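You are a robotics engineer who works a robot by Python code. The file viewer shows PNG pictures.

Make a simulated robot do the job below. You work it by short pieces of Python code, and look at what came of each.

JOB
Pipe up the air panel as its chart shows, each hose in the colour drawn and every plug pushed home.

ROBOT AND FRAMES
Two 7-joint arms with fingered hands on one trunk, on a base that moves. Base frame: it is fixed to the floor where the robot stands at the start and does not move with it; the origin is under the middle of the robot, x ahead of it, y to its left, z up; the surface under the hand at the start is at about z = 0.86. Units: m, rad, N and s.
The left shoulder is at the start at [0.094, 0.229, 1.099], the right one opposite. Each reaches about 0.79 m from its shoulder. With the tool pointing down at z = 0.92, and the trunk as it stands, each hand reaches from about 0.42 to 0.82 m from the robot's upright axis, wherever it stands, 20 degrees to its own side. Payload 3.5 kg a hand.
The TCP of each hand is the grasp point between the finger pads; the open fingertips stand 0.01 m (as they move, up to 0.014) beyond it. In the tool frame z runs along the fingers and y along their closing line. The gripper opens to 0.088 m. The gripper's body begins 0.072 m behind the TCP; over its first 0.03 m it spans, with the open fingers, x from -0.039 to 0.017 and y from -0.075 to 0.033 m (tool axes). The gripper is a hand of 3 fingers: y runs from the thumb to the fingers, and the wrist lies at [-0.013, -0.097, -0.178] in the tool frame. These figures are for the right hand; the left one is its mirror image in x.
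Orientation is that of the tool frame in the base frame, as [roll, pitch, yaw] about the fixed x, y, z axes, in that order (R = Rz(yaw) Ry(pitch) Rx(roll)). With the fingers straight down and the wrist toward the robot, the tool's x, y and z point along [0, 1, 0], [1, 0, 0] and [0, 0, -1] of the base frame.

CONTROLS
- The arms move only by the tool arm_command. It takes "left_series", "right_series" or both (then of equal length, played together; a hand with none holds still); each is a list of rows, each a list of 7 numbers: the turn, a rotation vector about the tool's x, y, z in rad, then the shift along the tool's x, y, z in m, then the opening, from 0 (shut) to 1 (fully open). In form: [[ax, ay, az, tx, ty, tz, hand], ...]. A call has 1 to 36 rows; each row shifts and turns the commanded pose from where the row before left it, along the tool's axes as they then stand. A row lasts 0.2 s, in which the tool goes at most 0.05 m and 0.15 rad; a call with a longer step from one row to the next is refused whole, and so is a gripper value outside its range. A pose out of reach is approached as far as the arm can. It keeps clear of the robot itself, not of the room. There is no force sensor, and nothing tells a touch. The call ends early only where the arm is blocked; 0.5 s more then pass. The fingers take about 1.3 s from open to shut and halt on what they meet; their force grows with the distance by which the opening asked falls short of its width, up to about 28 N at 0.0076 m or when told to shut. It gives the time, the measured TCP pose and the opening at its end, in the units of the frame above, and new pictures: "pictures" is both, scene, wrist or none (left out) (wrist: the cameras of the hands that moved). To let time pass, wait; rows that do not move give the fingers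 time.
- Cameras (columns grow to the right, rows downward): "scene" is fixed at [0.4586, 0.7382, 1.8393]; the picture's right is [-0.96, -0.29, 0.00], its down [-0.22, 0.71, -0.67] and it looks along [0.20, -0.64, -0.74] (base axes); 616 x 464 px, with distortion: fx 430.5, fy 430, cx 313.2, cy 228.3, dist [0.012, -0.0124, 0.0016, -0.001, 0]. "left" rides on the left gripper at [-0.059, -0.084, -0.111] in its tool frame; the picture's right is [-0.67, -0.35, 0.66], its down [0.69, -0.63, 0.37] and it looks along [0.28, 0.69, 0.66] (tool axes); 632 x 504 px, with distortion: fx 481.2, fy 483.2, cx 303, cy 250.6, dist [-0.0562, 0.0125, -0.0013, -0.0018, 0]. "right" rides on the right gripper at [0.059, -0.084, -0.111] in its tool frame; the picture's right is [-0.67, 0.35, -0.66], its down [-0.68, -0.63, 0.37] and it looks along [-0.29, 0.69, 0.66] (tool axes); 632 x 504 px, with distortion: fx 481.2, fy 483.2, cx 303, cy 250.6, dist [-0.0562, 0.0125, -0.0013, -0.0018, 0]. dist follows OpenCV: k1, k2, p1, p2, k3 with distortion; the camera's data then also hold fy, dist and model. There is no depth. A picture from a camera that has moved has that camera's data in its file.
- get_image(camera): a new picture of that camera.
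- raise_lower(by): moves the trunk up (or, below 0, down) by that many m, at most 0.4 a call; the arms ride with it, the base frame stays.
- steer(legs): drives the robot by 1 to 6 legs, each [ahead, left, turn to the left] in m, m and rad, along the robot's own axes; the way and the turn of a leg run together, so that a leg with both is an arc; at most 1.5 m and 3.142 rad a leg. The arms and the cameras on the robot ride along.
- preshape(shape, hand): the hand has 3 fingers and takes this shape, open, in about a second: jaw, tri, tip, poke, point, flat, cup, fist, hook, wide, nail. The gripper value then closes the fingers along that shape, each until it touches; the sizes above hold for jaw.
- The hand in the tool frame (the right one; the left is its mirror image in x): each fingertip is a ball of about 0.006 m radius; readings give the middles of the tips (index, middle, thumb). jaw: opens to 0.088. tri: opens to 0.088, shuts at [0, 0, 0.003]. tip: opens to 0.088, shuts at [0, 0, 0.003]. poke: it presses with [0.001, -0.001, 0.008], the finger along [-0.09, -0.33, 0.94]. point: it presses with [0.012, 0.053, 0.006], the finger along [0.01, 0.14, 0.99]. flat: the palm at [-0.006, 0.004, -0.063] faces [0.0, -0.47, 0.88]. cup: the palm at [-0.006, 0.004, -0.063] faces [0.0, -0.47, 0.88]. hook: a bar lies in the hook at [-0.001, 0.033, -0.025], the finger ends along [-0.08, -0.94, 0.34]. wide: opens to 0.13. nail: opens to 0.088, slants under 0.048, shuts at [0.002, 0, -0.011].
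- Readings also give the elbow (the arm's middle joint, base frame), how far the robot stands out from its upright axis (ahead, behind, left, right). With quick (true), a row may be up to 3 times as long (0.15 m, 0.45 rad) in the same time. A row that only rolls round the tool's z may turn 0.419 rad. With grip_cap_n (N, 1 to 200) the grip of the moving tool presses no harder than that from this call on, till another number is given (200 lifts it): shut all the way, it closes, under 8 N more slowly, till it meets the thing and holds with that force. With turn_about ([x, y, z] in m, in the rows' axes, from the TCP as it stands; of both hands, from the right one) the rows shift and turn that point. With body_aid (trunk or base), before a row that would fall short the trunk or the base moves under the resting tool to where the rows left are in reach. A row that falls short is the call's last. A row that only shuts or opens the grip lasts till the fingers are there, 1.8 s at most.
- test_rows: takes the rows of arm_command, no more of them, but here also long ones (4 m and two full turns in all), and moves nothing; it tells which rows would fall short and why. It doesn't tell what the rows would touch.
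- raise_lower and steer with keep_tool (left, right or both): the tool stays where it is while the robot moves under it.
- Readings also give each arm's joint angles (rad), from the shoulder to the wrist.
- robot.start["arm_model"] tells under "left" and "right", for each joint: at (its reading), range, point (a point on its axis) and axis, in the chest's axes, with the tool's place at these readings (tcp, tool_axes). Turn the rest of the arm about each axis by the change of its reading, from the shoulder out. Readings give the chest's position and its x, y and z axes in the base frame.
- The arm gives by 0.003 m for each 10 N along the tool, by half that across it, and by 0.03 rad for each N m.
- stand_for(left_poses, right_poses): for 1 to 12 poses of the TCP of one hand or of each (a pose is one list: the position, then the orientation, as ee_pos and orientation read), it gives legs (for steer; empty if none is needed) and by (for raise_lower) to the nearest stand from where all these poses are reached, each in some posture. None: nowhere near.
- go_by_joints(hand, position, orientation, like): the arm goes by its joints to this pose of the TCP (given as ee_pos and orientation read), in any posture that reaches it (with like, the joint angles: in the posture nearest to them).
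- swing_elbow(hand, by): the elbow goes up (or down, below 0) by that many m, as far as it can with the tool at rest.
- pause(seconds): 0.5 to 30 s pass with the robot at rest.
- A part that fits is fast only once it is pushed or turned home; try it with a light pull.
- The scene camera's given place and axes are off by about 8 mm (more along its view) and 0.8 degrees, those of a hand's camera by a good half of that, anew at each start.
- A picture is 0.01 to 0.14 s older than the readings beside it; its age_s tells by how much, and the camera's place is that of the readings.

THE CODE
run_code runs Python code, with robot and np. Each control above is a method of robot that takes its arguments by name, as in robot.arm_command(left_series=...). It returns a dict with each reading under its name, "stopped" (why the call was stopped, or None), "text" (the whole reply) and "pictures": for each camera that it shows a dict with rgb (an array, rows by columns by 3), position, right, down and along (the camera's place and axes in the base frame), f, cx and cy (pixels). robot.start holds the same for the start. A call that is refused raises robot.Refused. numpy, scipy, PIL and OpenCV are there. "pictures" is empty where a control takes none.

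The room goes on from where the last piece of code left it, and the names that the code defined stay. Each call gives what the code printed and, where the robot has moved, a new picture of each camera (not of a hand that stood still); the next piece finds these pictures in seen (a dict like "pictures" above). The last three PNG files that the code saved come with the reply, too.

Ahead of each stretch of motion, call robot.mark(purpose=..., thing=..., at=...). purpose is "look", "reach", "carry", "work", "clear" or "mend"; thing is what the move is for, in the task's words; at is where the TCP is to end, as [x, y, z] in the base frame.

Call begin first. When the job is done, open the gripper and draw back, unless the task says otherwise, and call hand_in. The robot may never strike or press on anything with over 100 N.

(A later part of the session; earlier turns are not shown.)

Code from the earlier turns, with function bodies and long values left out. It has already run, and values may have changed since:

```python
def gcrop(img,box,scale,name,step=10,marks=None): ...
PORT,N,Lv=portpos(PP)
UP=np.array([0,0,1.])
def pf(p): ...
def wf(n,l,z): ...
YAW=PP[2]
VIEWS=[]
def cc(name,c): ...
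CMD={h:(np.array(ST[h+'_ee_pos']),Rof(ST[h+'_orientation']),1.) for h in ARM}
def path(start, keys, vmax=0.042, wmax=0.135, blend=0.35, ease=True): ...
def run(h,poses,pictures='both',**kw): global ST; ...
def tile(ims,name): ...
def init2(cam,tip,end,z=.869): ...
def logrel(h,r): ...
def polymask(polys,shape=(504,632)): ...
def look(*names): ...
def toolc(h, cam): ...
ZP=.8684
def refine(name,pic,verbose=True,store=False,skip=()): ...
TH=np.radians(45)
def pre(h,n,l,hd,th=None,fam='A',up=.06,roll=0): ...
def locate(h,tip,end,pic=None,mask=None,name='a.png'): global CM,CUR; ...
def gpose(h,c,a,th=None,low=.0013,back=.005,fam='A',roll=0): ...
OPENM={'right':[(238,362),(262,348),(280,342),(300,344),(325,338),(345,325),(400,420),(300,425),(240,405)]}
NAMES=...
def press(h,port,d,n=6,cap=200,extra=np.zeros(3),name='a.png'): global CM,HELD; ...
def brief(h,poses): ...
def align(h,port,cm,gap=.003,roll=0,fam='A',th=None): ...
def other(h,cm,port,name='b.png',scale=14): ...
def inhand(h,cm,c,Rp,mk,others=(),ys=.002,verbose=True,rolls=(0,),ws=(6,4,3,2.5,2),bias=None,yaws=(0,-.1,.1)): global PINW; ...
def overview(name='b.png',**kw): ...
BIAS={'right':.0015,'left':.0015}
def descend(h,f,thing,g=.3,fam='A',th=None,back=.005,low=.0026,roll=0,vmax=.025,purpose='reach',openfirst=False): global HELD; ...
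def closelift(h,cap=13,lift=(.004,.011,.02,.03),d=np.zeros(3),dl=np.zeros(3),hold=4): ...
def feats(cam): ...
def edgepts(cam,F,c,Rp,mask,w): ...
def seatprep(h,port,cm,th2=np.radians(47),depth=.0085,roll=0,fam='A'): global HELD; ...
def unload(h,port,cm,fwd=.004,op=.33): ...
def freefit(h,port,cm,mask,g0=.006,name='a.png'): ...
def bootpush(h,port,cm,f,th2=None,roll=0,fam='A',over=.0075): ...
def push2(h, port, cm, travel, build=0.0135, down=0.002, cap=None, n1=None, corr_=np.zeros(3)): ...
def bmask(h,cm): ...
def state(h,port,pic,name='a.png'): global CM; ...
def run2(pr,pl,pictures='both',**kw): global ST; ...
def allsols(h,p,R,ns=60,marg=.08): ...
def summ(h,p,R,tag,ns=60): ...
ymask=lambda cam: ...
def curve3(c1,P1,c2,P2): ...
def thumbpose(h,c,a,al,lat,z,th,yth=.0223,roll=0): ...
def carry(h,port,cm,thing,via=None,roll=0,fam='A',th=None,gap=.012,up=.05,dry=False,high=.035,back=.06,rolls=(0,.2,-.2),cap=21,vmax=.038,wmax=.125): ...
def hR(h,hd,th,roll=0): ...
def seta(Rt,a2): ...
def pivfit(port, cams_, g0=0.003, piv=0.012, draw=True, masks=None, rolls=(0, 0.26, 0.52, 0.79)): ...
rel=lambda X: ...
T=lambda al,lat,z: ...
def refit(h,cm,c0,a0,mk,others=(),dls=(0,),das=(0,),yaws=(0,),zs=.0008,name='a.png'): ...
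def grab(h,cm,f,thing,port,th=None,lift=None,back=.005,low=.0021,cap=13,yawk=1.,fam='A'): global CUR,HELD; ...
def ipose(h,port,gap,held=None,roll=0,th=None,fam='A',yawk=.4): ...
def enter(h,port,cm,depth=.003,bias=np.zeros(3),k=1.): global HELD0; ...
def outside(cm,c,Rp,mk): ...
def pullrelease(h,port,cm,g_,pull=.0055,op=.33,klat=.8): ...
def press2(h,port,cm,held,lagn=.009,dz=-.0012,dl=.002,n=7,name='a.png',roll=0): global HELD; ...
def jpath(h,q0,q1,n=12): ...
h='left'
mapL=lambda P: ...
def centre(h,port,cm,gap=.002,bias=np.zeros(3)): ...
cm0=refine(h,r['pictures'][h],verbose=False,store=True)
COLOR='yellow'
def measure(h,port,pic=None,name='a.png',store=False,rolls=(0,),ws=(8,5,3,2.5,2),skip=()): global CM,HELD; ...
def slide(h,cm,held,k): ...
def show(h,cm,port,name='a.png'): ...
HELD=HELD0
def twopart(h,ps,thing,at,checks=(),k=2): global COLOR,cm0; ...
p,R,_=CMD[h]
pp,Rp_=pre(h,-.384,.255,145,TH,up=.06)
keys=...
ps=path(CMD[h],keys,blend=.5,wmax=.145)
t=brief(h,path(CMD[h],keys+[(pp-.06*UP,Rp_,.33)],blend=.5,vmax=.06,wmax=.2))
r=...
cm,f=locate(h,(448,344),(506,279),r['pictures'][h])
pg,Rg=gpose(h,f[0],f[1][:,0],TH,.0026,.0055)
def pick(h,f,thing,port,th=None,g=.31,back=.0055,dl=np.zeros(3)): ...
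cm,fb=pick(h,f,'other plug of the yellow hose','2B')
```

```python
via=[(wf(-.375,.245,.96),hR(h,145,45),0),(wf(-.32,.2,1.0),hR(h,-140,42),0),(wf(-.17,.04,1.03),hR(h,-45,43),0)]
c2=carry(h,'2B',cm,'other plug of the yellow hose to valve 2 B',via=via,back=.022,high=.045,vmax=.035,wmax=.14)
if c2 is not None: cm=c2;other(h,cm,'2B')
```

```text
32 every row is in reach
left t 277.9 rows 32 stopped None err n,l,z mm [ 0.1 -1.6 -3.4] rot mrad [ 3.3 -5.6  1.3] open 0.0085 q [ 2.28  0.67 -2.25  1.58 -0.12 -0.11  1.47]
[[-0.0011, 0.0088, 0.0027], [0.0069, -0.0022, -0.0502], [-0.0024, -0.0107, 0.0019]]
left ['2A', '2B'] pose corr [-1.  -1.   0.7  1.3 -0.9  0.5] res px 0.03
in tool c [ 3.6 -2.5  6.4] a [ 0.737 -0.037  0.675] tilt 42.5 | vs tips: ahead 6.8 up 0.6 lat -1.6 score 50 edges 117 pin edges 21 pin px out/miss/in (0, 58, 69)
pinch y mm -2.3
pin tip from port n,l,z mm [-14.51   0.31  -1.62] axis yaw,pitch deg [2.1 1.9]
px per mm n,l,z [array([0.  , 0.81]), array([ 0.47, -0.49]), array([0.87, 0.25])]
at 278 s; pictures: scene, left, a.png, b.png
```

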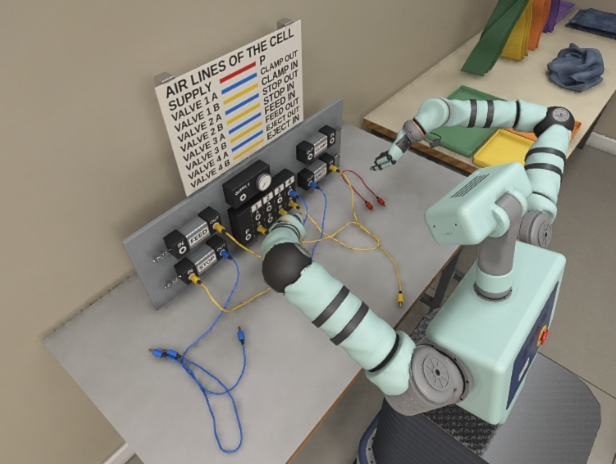

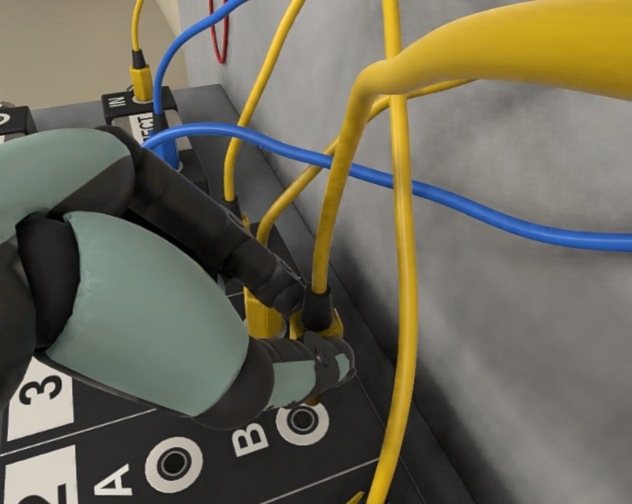

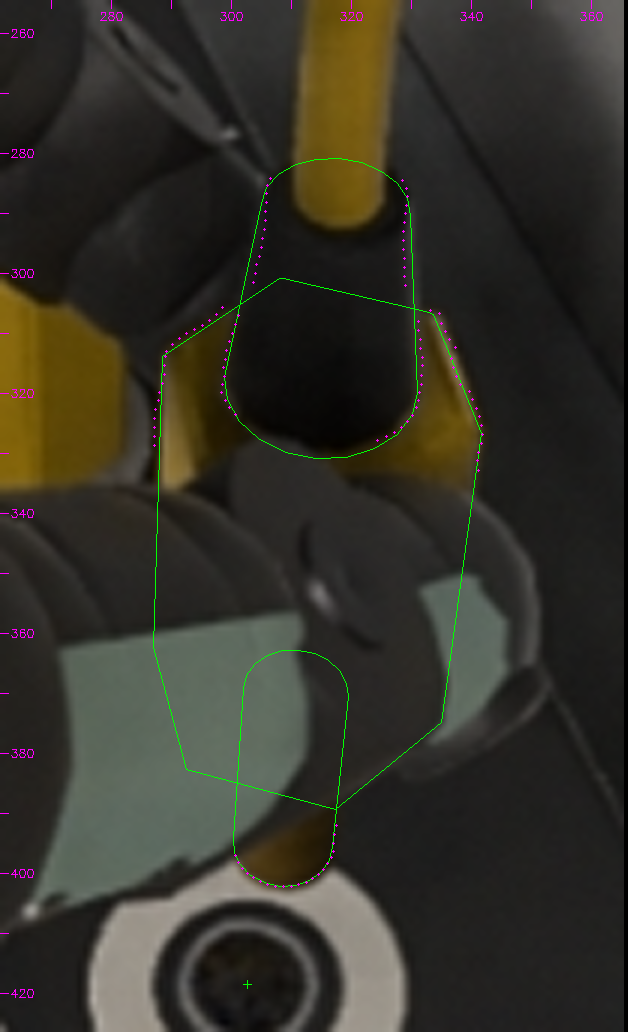

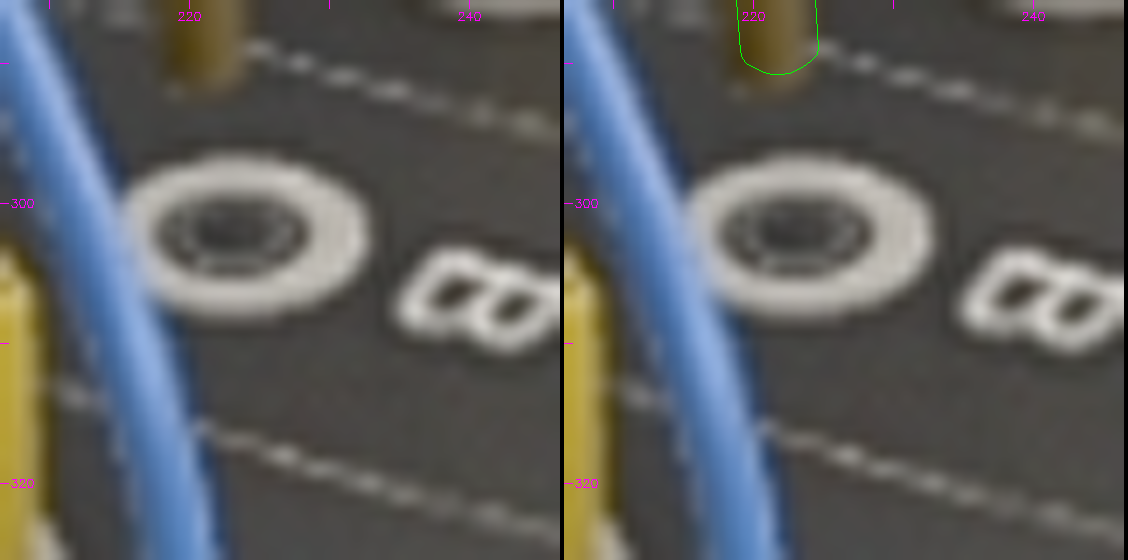

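```python
YFIX=-.0013;HELD=slide(h,cm,HELD,.0019)
cm=align(h,'2B',cm,gap=.0035);other(h,cm,'2B');
```

```text
left t 279.7 rows 2 stopped None err n,l,z mm [-1.4 -0.   0.3] rot mrad [ 1.3  2.3 -0.2] open 0.0092 q [ 2.26  0.67 -2.22  1.51 -0.15 -0.    1.44]
left ['2A', '2B', 'CI'] pose corr [-1.  -0.4 -0.  -0.1 -0.2  0.5] res px 0.02
in tool c [ 4.  -2.6  7.4] a [ 0.735 -0.082  0.674] tilt 42.3 | vs tips: ahead 6.8 up 0.1 lat -0.8 score 58 edges 120 pin edges 22 pin px out/miss/in (0, 50, 117)
slid along the ray mm 1.7
pin tip from port n,l,z mm [-3.67  0.87 -0.01] axis yaw,pitch deg [3.9 0.1]
px per mm n,l,z [array([0.  , 0.81]), array([ 0.47, -0.49]), array([0.87, 0.25])]
at 280 s; pictures: scene, left, a.png, b.png
```

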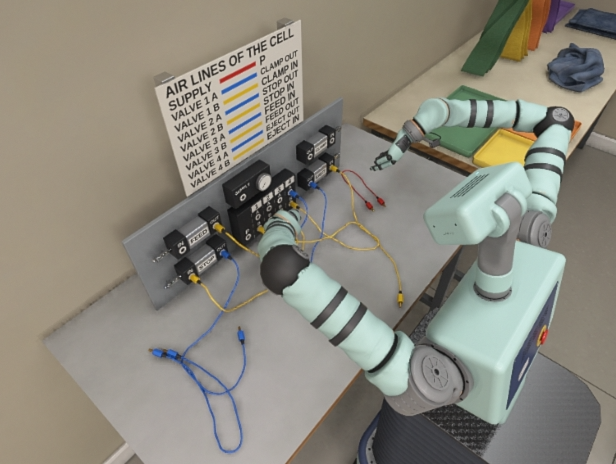

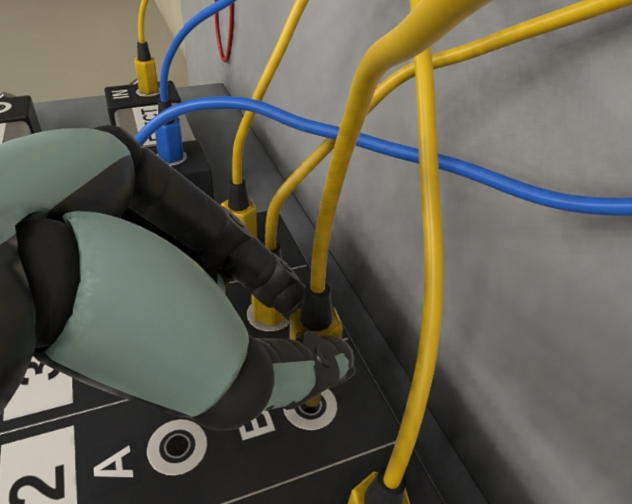

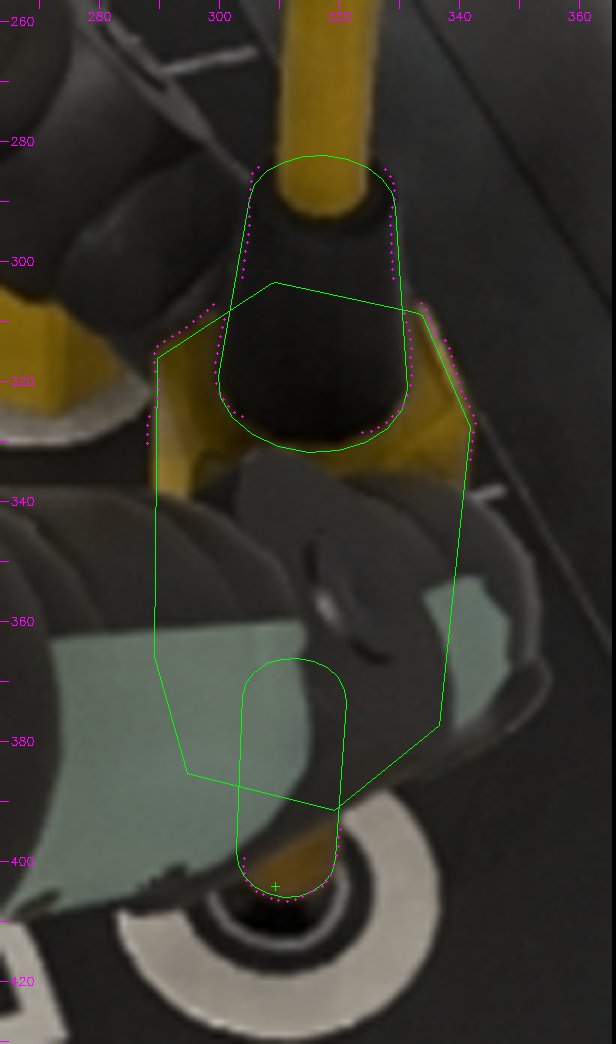

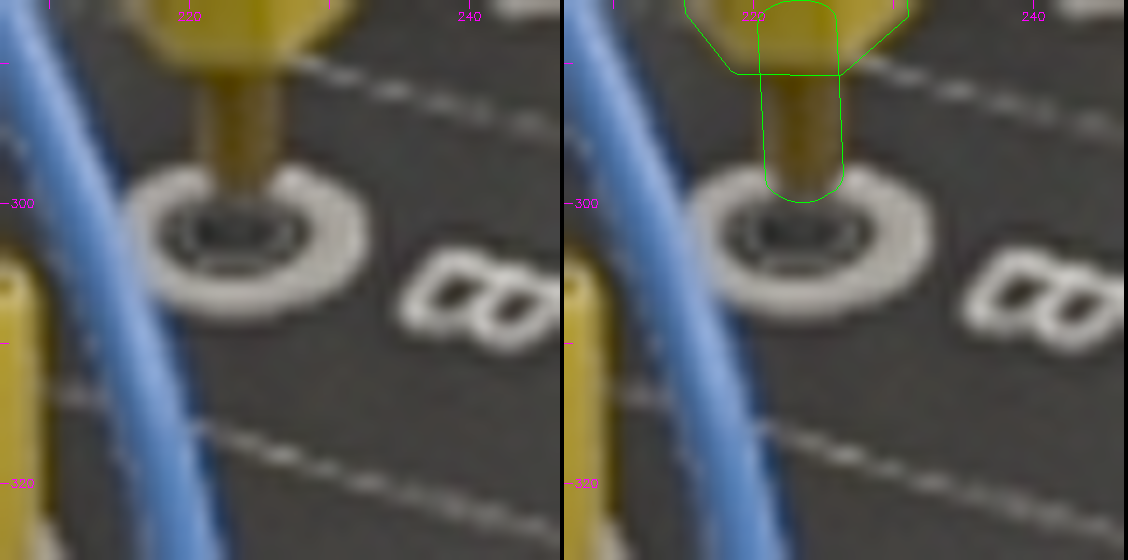

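```python
cm=enter(h,'2B',cm,depth=.0045);HELD=HELD0;show(h,cm,'2B')
```

```text
left t 280.9 rows 3 stopped None err n,l,z mm [-0.3 -0.3 -0.8] rot mrad [ 0.3 -0.6 -0.4] open 0.0092 q [ 2.24  0.66 -2.21  1.47 -0.16  0.03  1.42]
[ -0.5   9.9   3.9  -0.7 -12.    1.7]
left ['2A', '2B'] pose corr [ 0.6 -0.7  0.7  0.6  0.9  0.7] res px 0.05
in tool c [ 3.5 -2.7  6.5] a [ 0.714 -0.031  0.699] tilt 44.3 | vs tips: ahead 5.6 up 0.2 lat -1.7 score 26 edges 110 pin edges 10 pin px out/miss/in (0, 70, 0)
slid along the ray mm 2.6
pin tip from port n,l,z mm [ 3.56 -1.34 -0.83] axis yaw,pitch deg [ 0.9 -1.9]
lag [ 0.7 -0.4 -0.1]
tip [ 3.8  0.4 -0. ] axis [997.8  66.9  -0.9]
px per mm n,l,z [array([0.  , 0.81]), array([ 0.47, -0.49]), array([0.87, 0.25])]
at 281 s; pictures: scene, left, a.png, b.png
```

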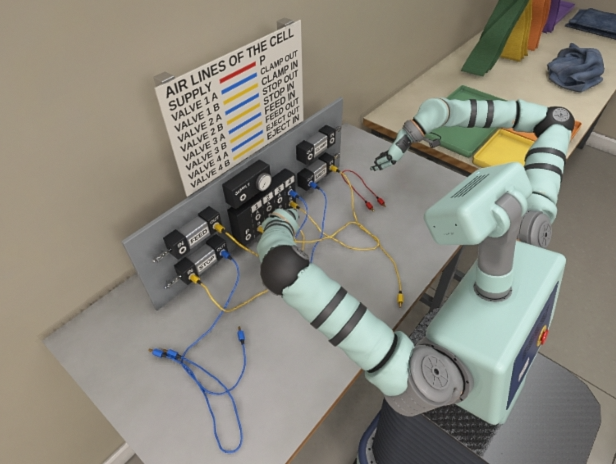

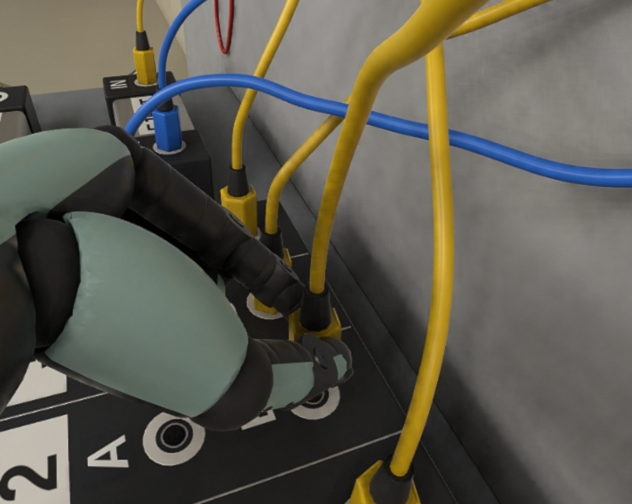

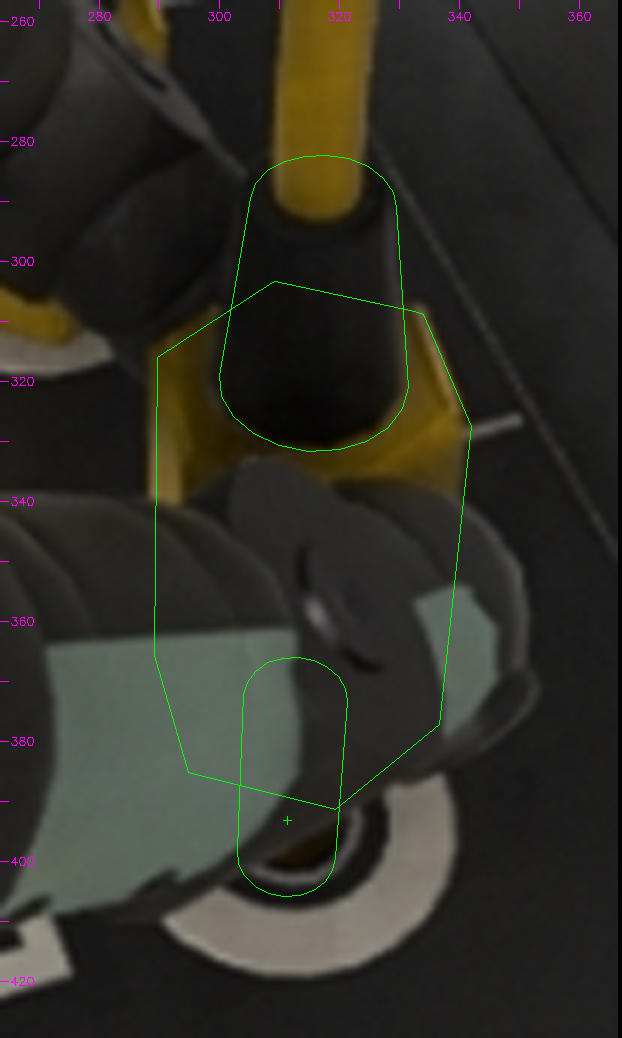

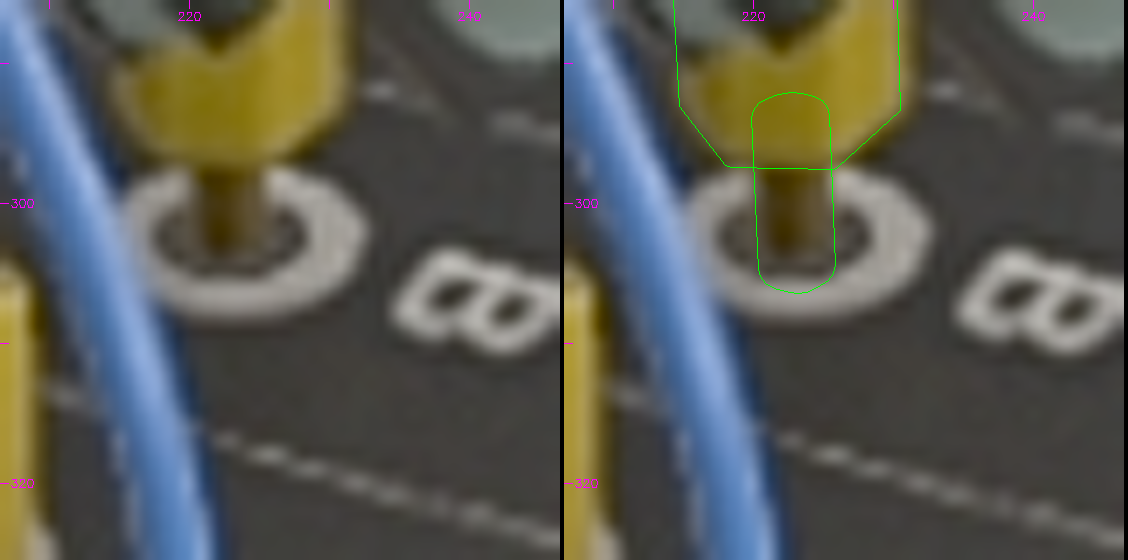

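```python
cm,g=press2(h,'2B',cm,HELD0,lagn=.0115,dl=.0016)
```

```text
to go 10.3 lat [-0.   1.4  0. ]
left t 282.5 rows 7 stopped None err n,l,z mm [-6.9 -0.4  0.8] rot mrad [-2.3 -2.2  2.9] open 0.0079 q [ 2.2   0.64 -2.18  1.36 -0.19  0.12  1.38]
[ -1.2   8.7   2.5  -1.8 -10.5   0.3]
left ['2A'] pose corr [-0.7 -0.7  0.   0.6 -0.5  0.3] res px 0.01
lag [ 7.9  1.2 -0.9] tips from face [-16.1  -1.3   0.5]
gap mm 1.4 score 59 [-13.4  -0.    0.1]
2B gap mm 1.9 score 62 centre [-13.9   0.3   0.2] yaw,pitch [-0.8 -0.7]
at 283 s; pictures: scene, left, a.png
```

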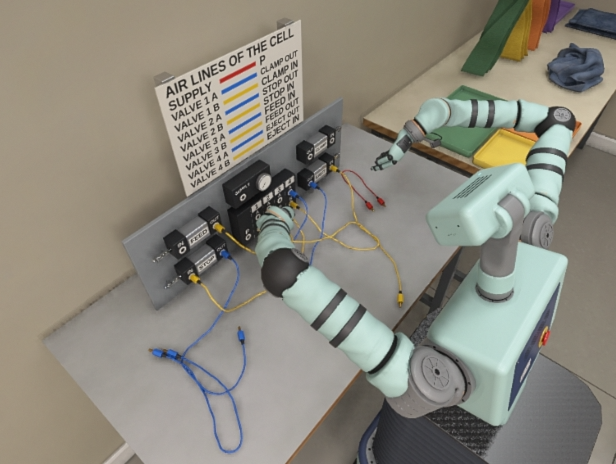

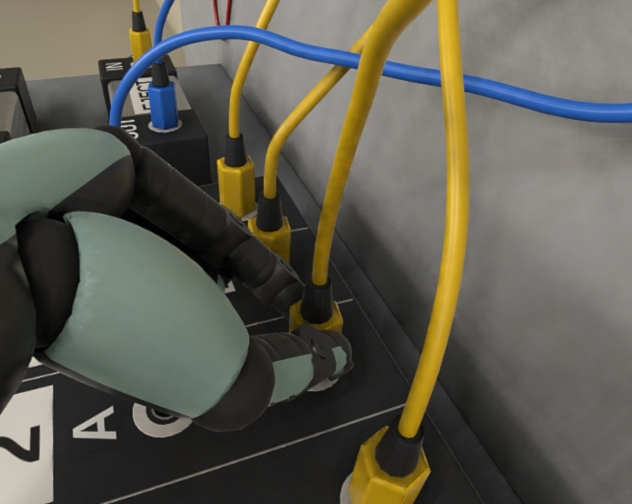

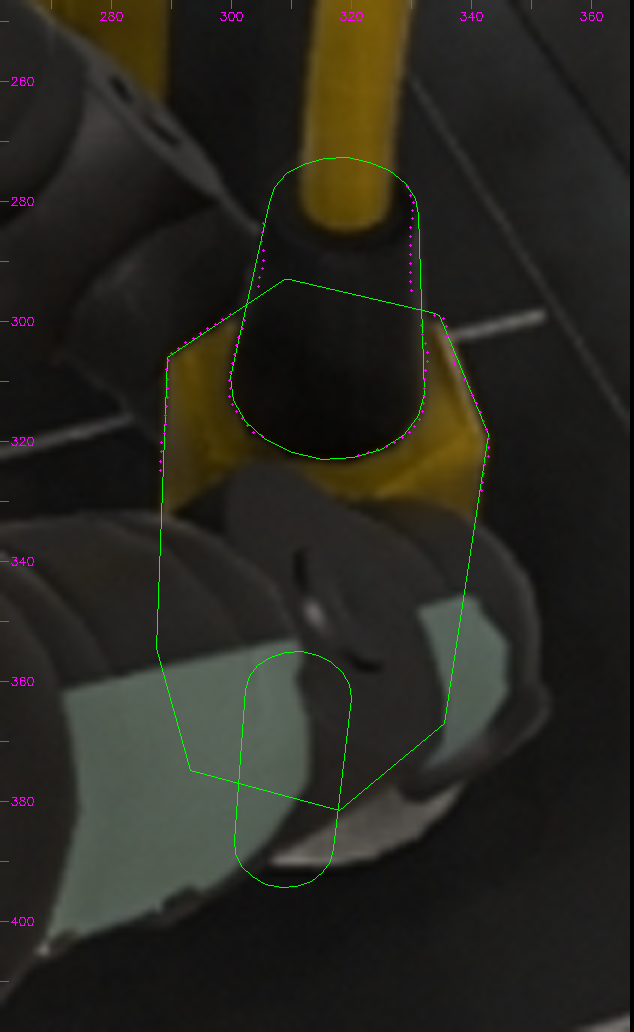

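```python
cm,g=press(h,'2B',.0025,n=1,extra=.0007*Lv)
cr=refine('right',look('right')['right'],verbose=False);ims=[]
for k in ('2B','1B','3B'): ims+=pivfit(k,[cr])[2]
tile(ims,'b.png')
```

```text
left t 283.1 rows 1 stopped None err n,l,z mm [-7.3 -0.8  1.9] rot mrad [-3.7 -4.2  4.4] open 0.0084 q [ 2.19  0.64 -2.17  1.35 -0.19  0.13  1.38]
[-1.2  8.7  2.5 -3.5 -9.9  1.4]
left ['2A'] pose corr [-0.8 -1.2  0.1  0.9 -0.6  0.5] res px 0.01
lag [ 9.5  1.8 -1.2] tips from face [-15.3  -1.2   0.8]
gap mm 1.9 score 62 [-13.9   0.    0. ]
2B gap mm 0.5 score 16 centre [-12.5  -0.1  -0.3] yaw,pitch [0.2 0.7]
1B gap mm 1.5 score 8 centre [-13.5  -0.1  -0.3] yaw,pitch [0.2 0.6]
3B gap mm 0.9 score 30 centre [-12.9   0.2   0.2] yaw,pitch [-0.5 -0.4]
at 283 s; pictures: scene, a.png, b.png
```

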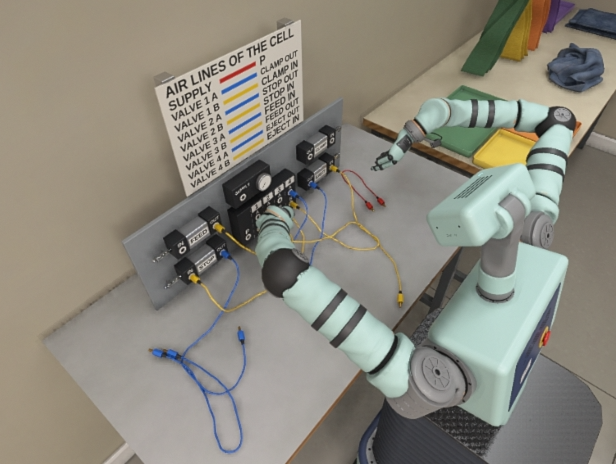

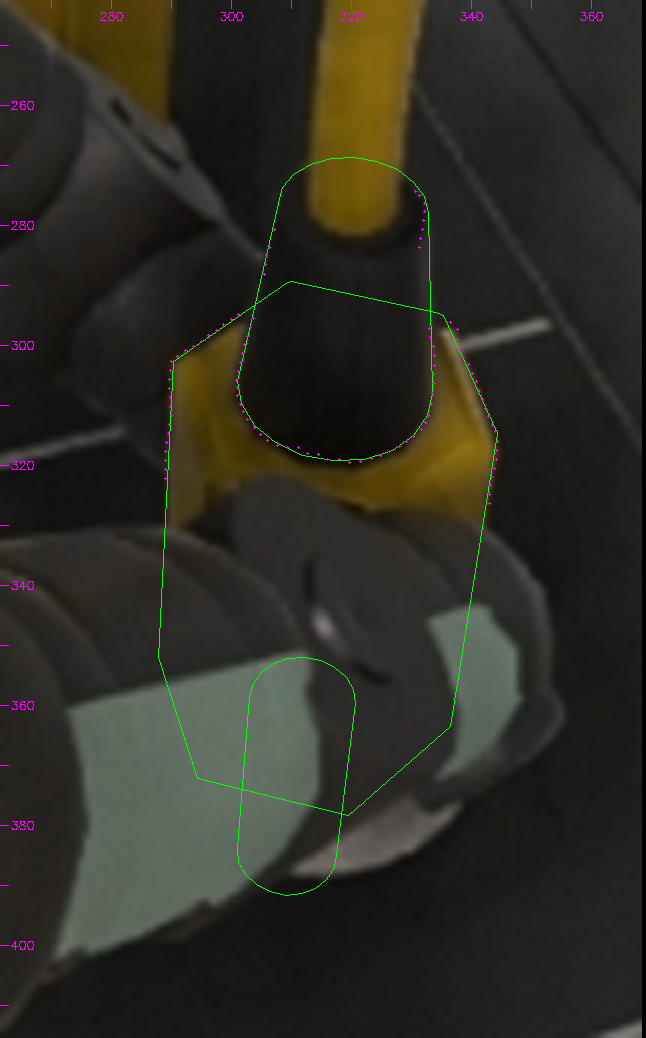

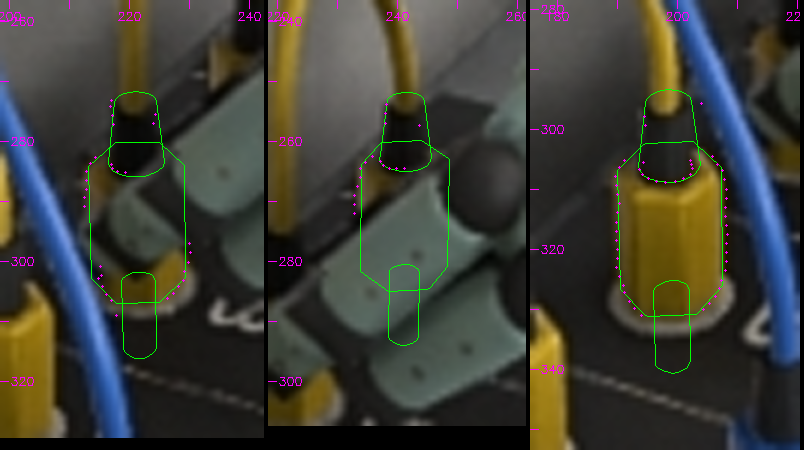

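```python
cm,g=pullrelease(h,'2B',cm,g);YFIX=None
cr=refine('right',look('right')['right'],verbose=False);ims=[]
for k in ('2B','3B'): ims+=pivfit(k,[cr])[2]
for k in ('2B','3B','4B'): ims+=pivfit(k,[cm],masks=[polymask([OPENM[h]])])[2]
tile(ims,'b.png')
V=look('scene');gcrop(V['scene']['rgb'],(130,280,290,464),6,'c.png');
```

```text
left t 284.2 rows 3 stopped None err n,l,z mm [ 2.9 -1.  -1.5] rot mrad [-2.5  0.8 -1.5] open 0.0072 q [ 2.22  0.65 -2.19  1.41 -0.17  0.07  1.4 ]
[-1.2  8.7  2.5 -1.2 -9.9  1.5]
pull lag [-3.   0.7  0.5]
gap mm 1.4 score 53 [-13.4   0.    0. ]
left t 285.7 rows 1 stopped None err n,l,z mm [ 2.4 -1.8 -0.5] rot mrad [-1.2  0.8 -0.8] open 0.0287 q [ 2.22  0.65 -2.2   1.41 -0.17  0.07  1.4 ]
[  0.2  19.    2.9   0.5 -22.    3.1]
gap mm -2.8 score 53 [-9.2 -0.   0.2]
2B gap mm 0.1 score 14 centre [-12.1  -0.1  -0.2] yaw,pitch [0.3 0.5]
3B gap mm 0.7 score 31 centre [-12.7   0.3   0.4] yaw,pitch [-0.8 -0.8]
2B gap mm 0.4 score 70 centre [-12.4   1.4   1.1] yaw,pitch [-3.2 -2.4]
3B gap mm -2.5 score 40 centre [-9.5 -0.1  0.3] yaw,pitch [ 0.3 -0.9]
4B gap mm -2.0 score 60 centre [-10.   -0.2   0.7] yaw,pitch [ 0.6 -1.6]
at 286 s; pictures: scene, left, a.png, b.png, c.png
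```

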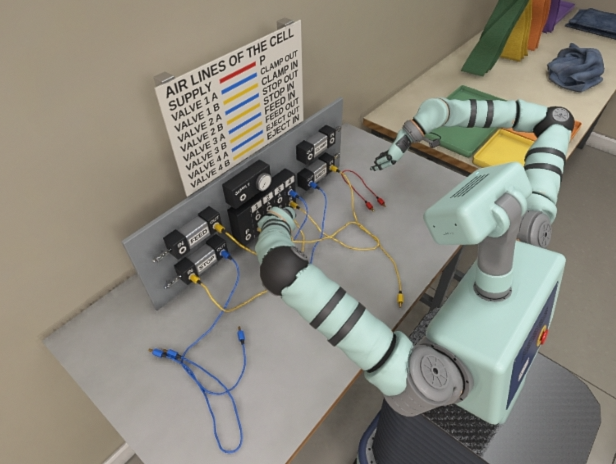

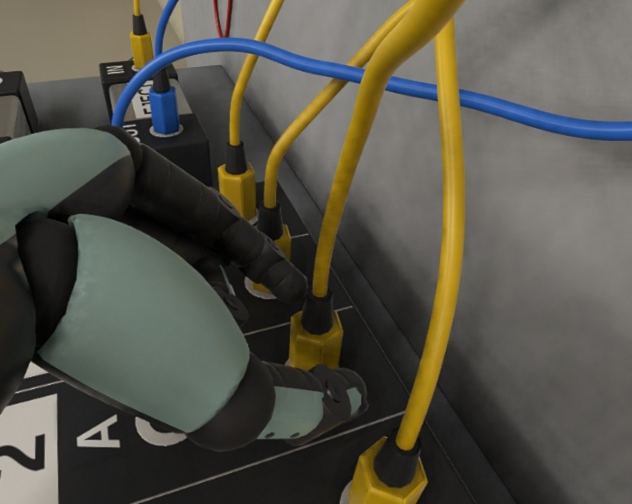

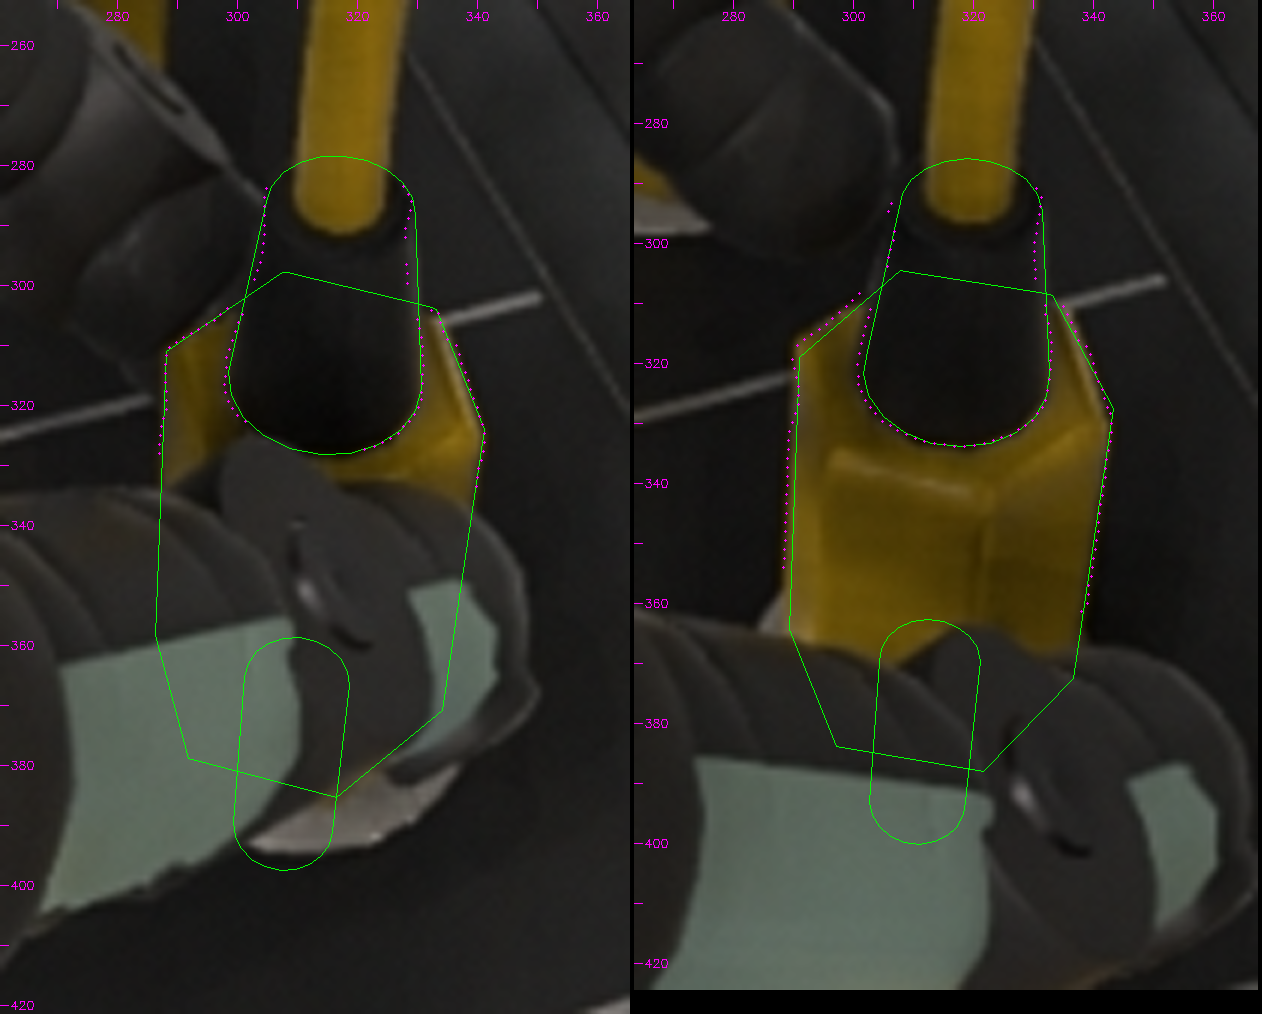

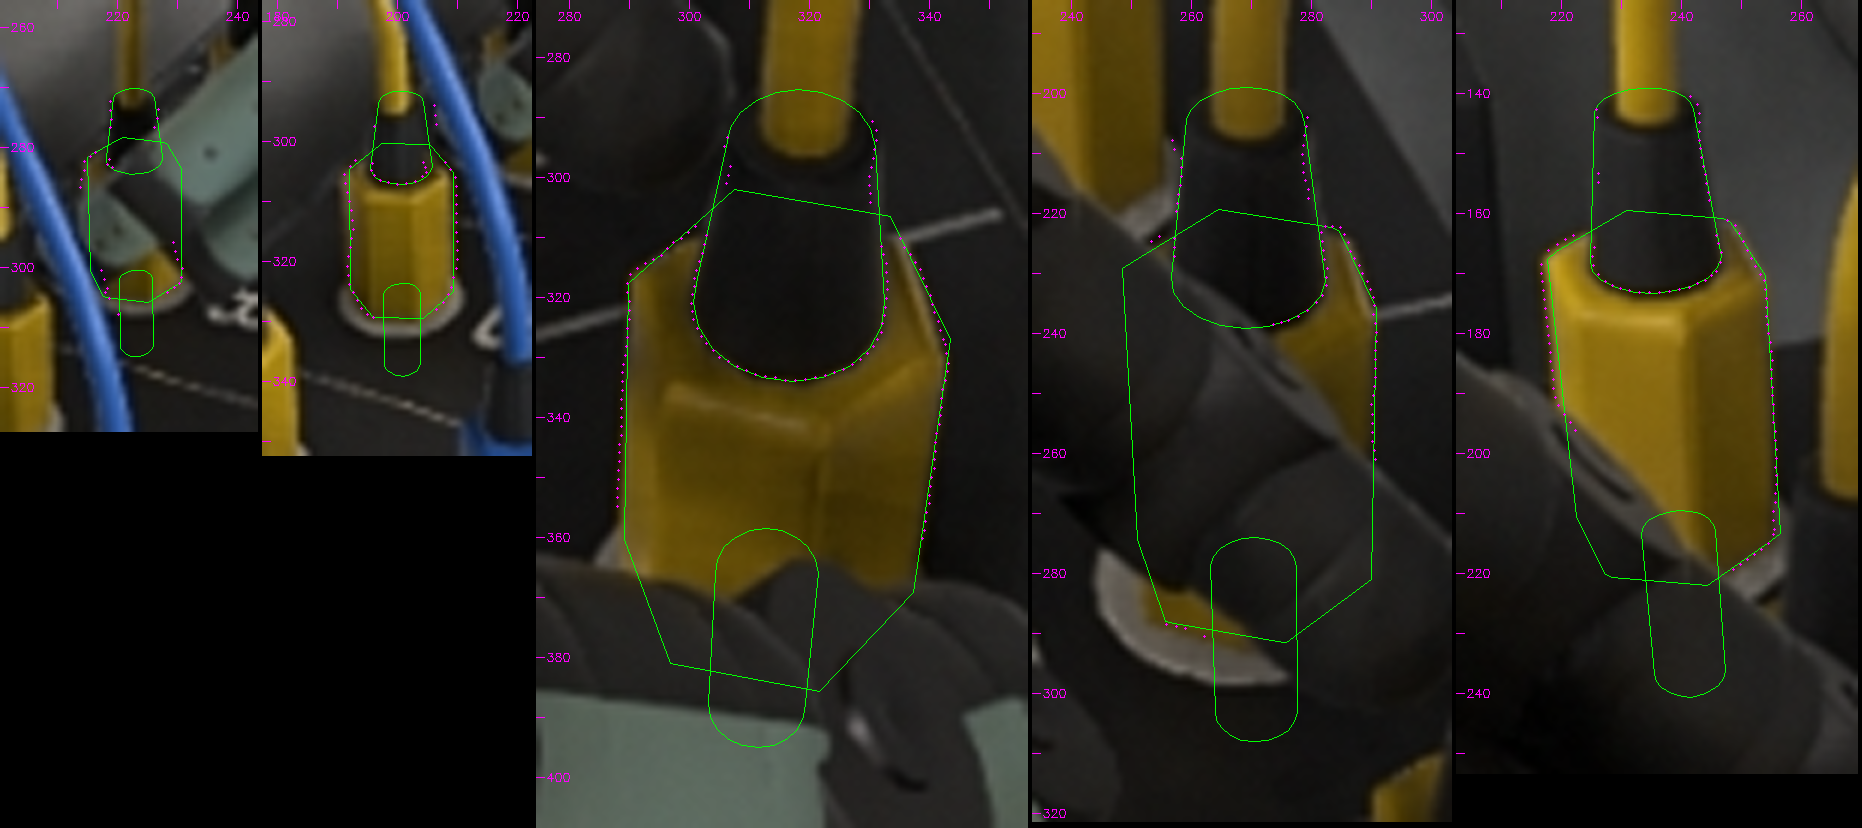

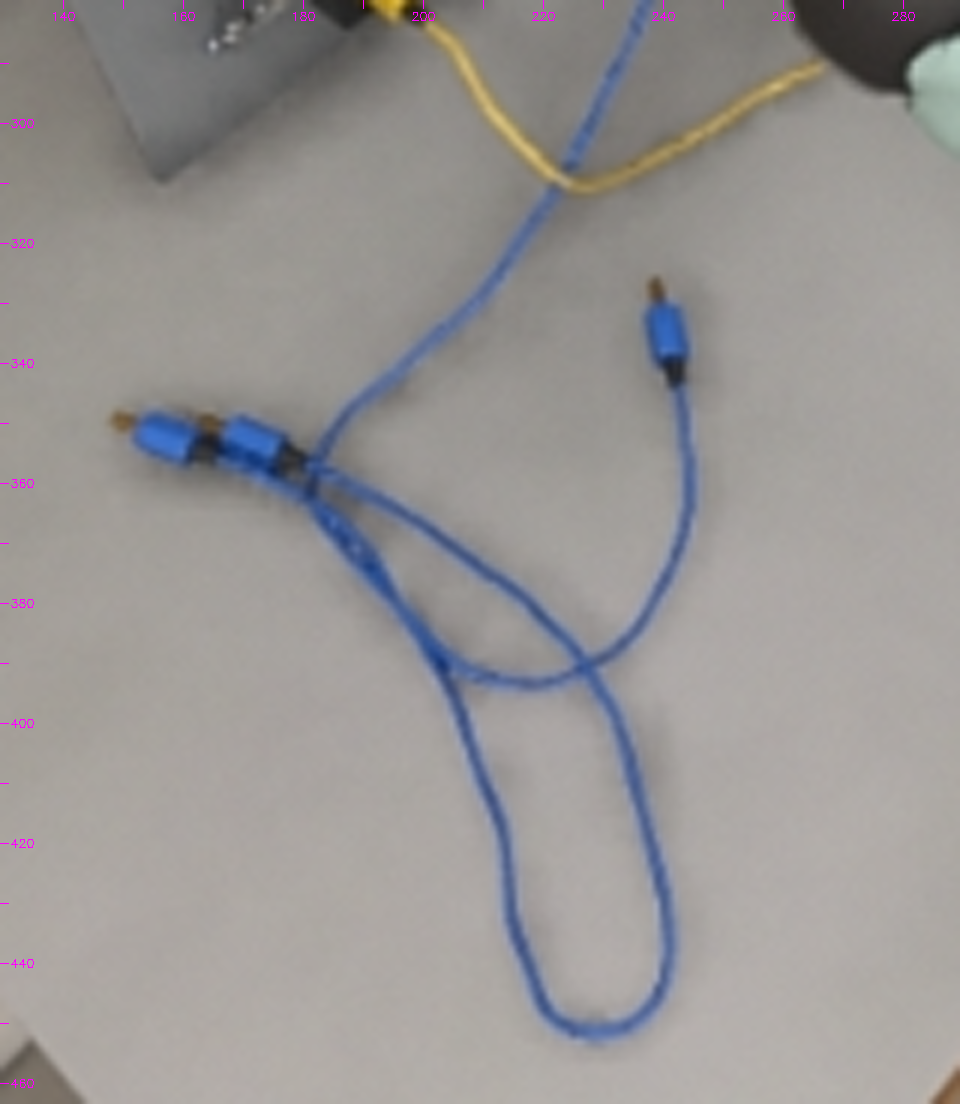

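```python
print([(i,v['name'],v.get('pre')) for i,v in enumerate(VIEWS)])
S0=np.mean([v['cam']['rgb'].astype('f') for v in VIEWS if v['name']=='scene'],0)
S1=np.mean([look('scene')['scene']['rgb'].astype('f') for i in range(6)],0)
enh=lambda I:np.clip(I,0,255).astype(np.uint8)
tile([gcrop(enh(S0),(165,365,220,430),12,None),gcrop(enh(S1),(165,345,240,410),12,None)],'a.png')
R1=np.mean([look('right')['right']['rgb'].astype('f') for i in range(4)],0);gcrop(enh(R1),(260,0,380,160),7,'b.png');
```

```text
[(0, 'left', True), (1, 'left', False), (2, 'right', True), (3, 'right', False), (4, 'scene', False), (5, 'right', None), (6, 'right', None), (7, 'right', None), (8, 'right', None), (9, 'left', None), (10, 'right', None), (11, 'left', None), (12, 'right', None), (13, 'right', None), (14, 'right', None), (15, 'right', None), (16, 'right', None), (17, 'right', None), (18, 'right', None), (19, 'right', None), (20, 'left', None), (21, 'left', None), (22, 'left', None), (23, 'left', None)]
at 286 s; pictures: a.png, b.png
```

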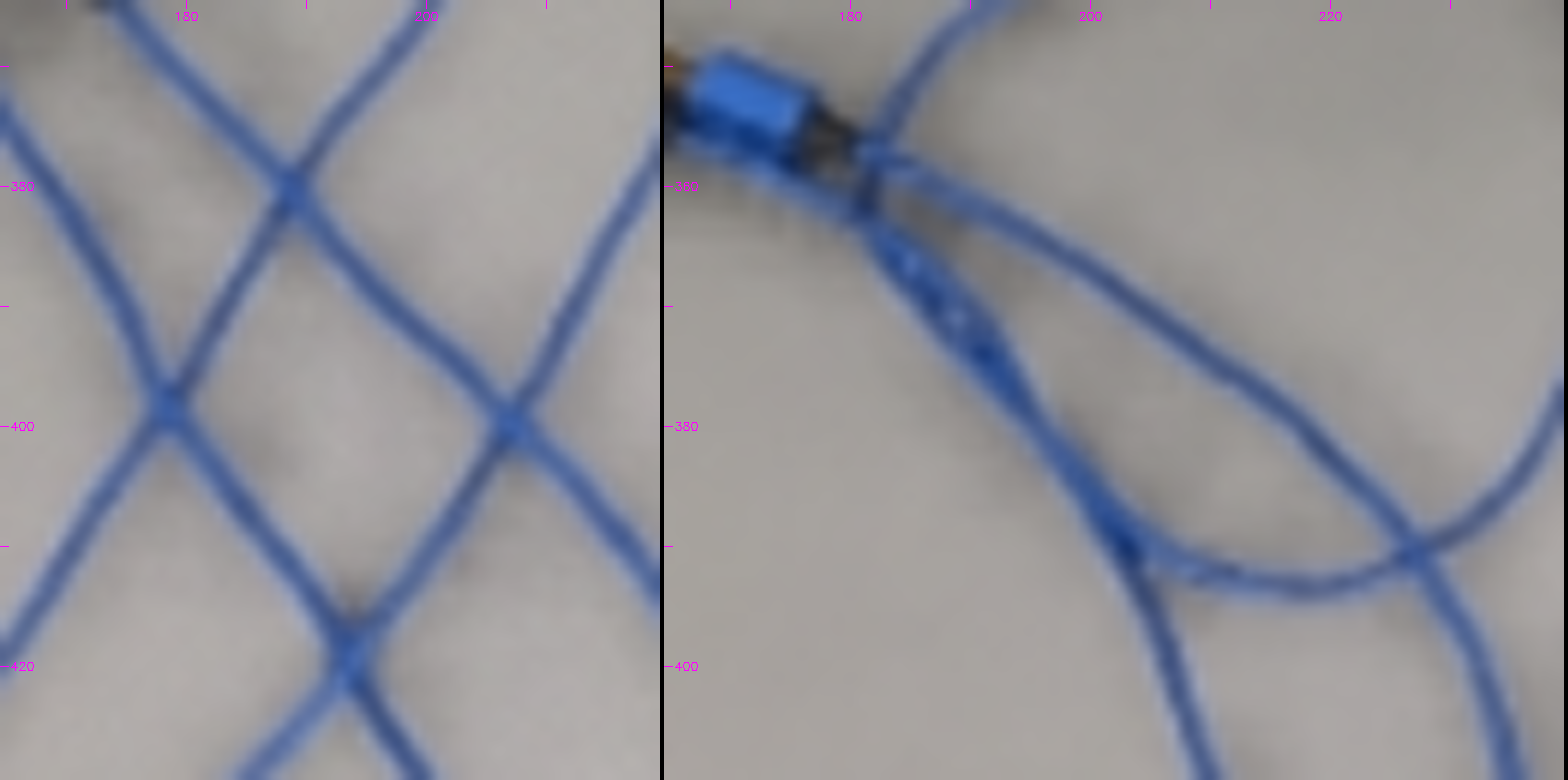

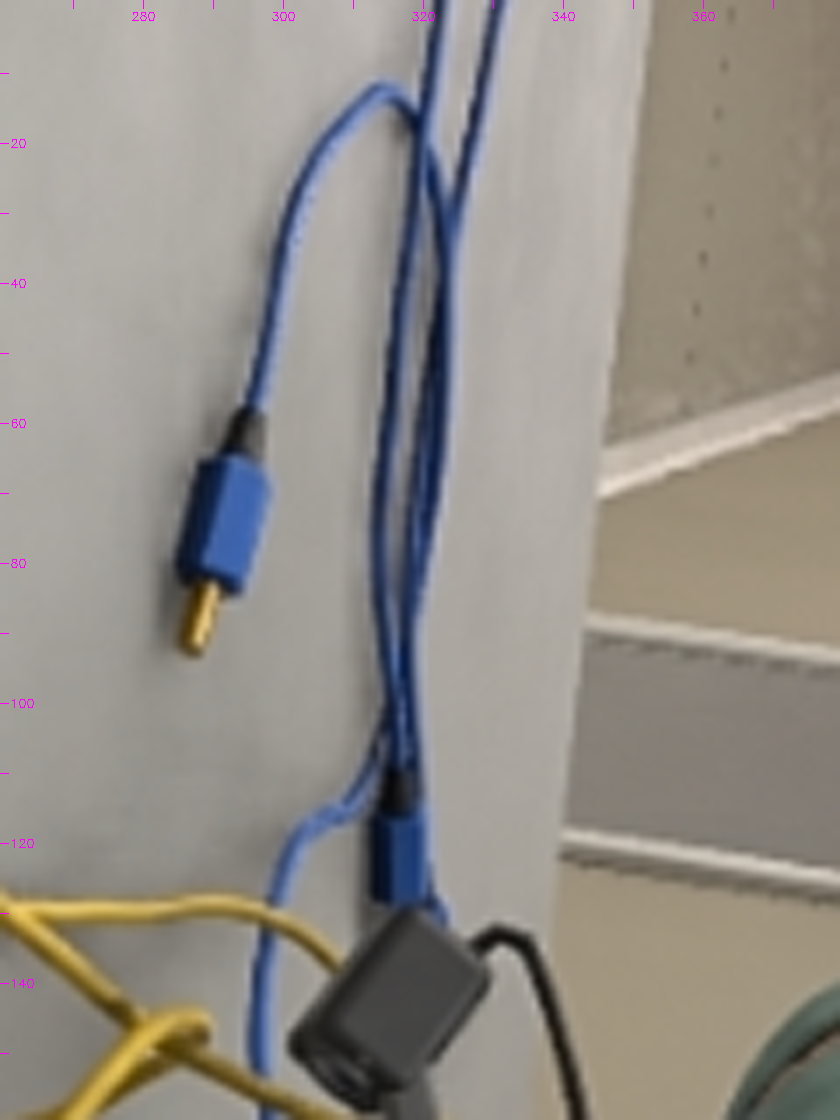

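```python
COLOR='blue';cs=cc('scene',look('scene')['scene'])
def sceneplug(tip,end):
    q=init2(cs,tip,end,ZP);x=pf(np.r_[q[:2],ZP]);hd=(np.degrees(q[2]-YAW)+180)%360-180;print(x,hd);return x[0],x[1],hd
n_,l_,hd=sceneplug((238.6,326.5),(242.3,343.5))
p,R,_=CMD[h];pp,Rp_=pre(h,n_,l_,hd,TH,up=.06)
keys=[(p-.02*N+.05*UP,R,.33),(wf(-.15,.06,1.05),hR(h,-10,45),.33),(wf(-.2,.24,1.03),hR(h,hd,45),.33),(pp+.02*UP,Rp_,.33),(pp,Rp_,.33)]
ps=path(CMD[h],keys,blend=.5,wmax=.145);t=brief(h,path(CMD[h],keys+[(pp-.06*UP,Rp_,.33)],blend=.5,vmax=.06,wmax=.2));print(len(ps),t)
if 'every row' in t:
    r=twopart(h,ps,'other plug of the blue hose',pp-.06*UP,[('2B','yellow'),('3B','yellow')])
```

```text
[-0.1847  0.3018  0.8684] -32.62123159803227
14 every row is in reach
left t 287.1 rows 2 stopped None err n,l,z mm [-0.8 -0.9 -1.4] rot mrad [ 0.7 -1.4 -0.4] open 0.0287 q [ 2.4   0.72 -2.26  1.56 -0.13  0.08  1.44]
2B gap mm 0.8 score 72 centre [-12.8  -0.3   0. ] yaw,pitch [ 0.7 -0. ]
3B gap mm 0.7 score 61 centre [-12.7   0.2   0. ] yaw,pitch [-0.3  0. ]
left t 290.0 rows 12 stopped None err n,l,z mm [-2.5  0.5 -1.4] rot mrad [-1.   4.6  0.5] open 0.0287 q [ 2.08  1.7  -2.15  1.76 -0.47  1.11  0.12]
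at 290 s; pictures: scene, left, b.png
```

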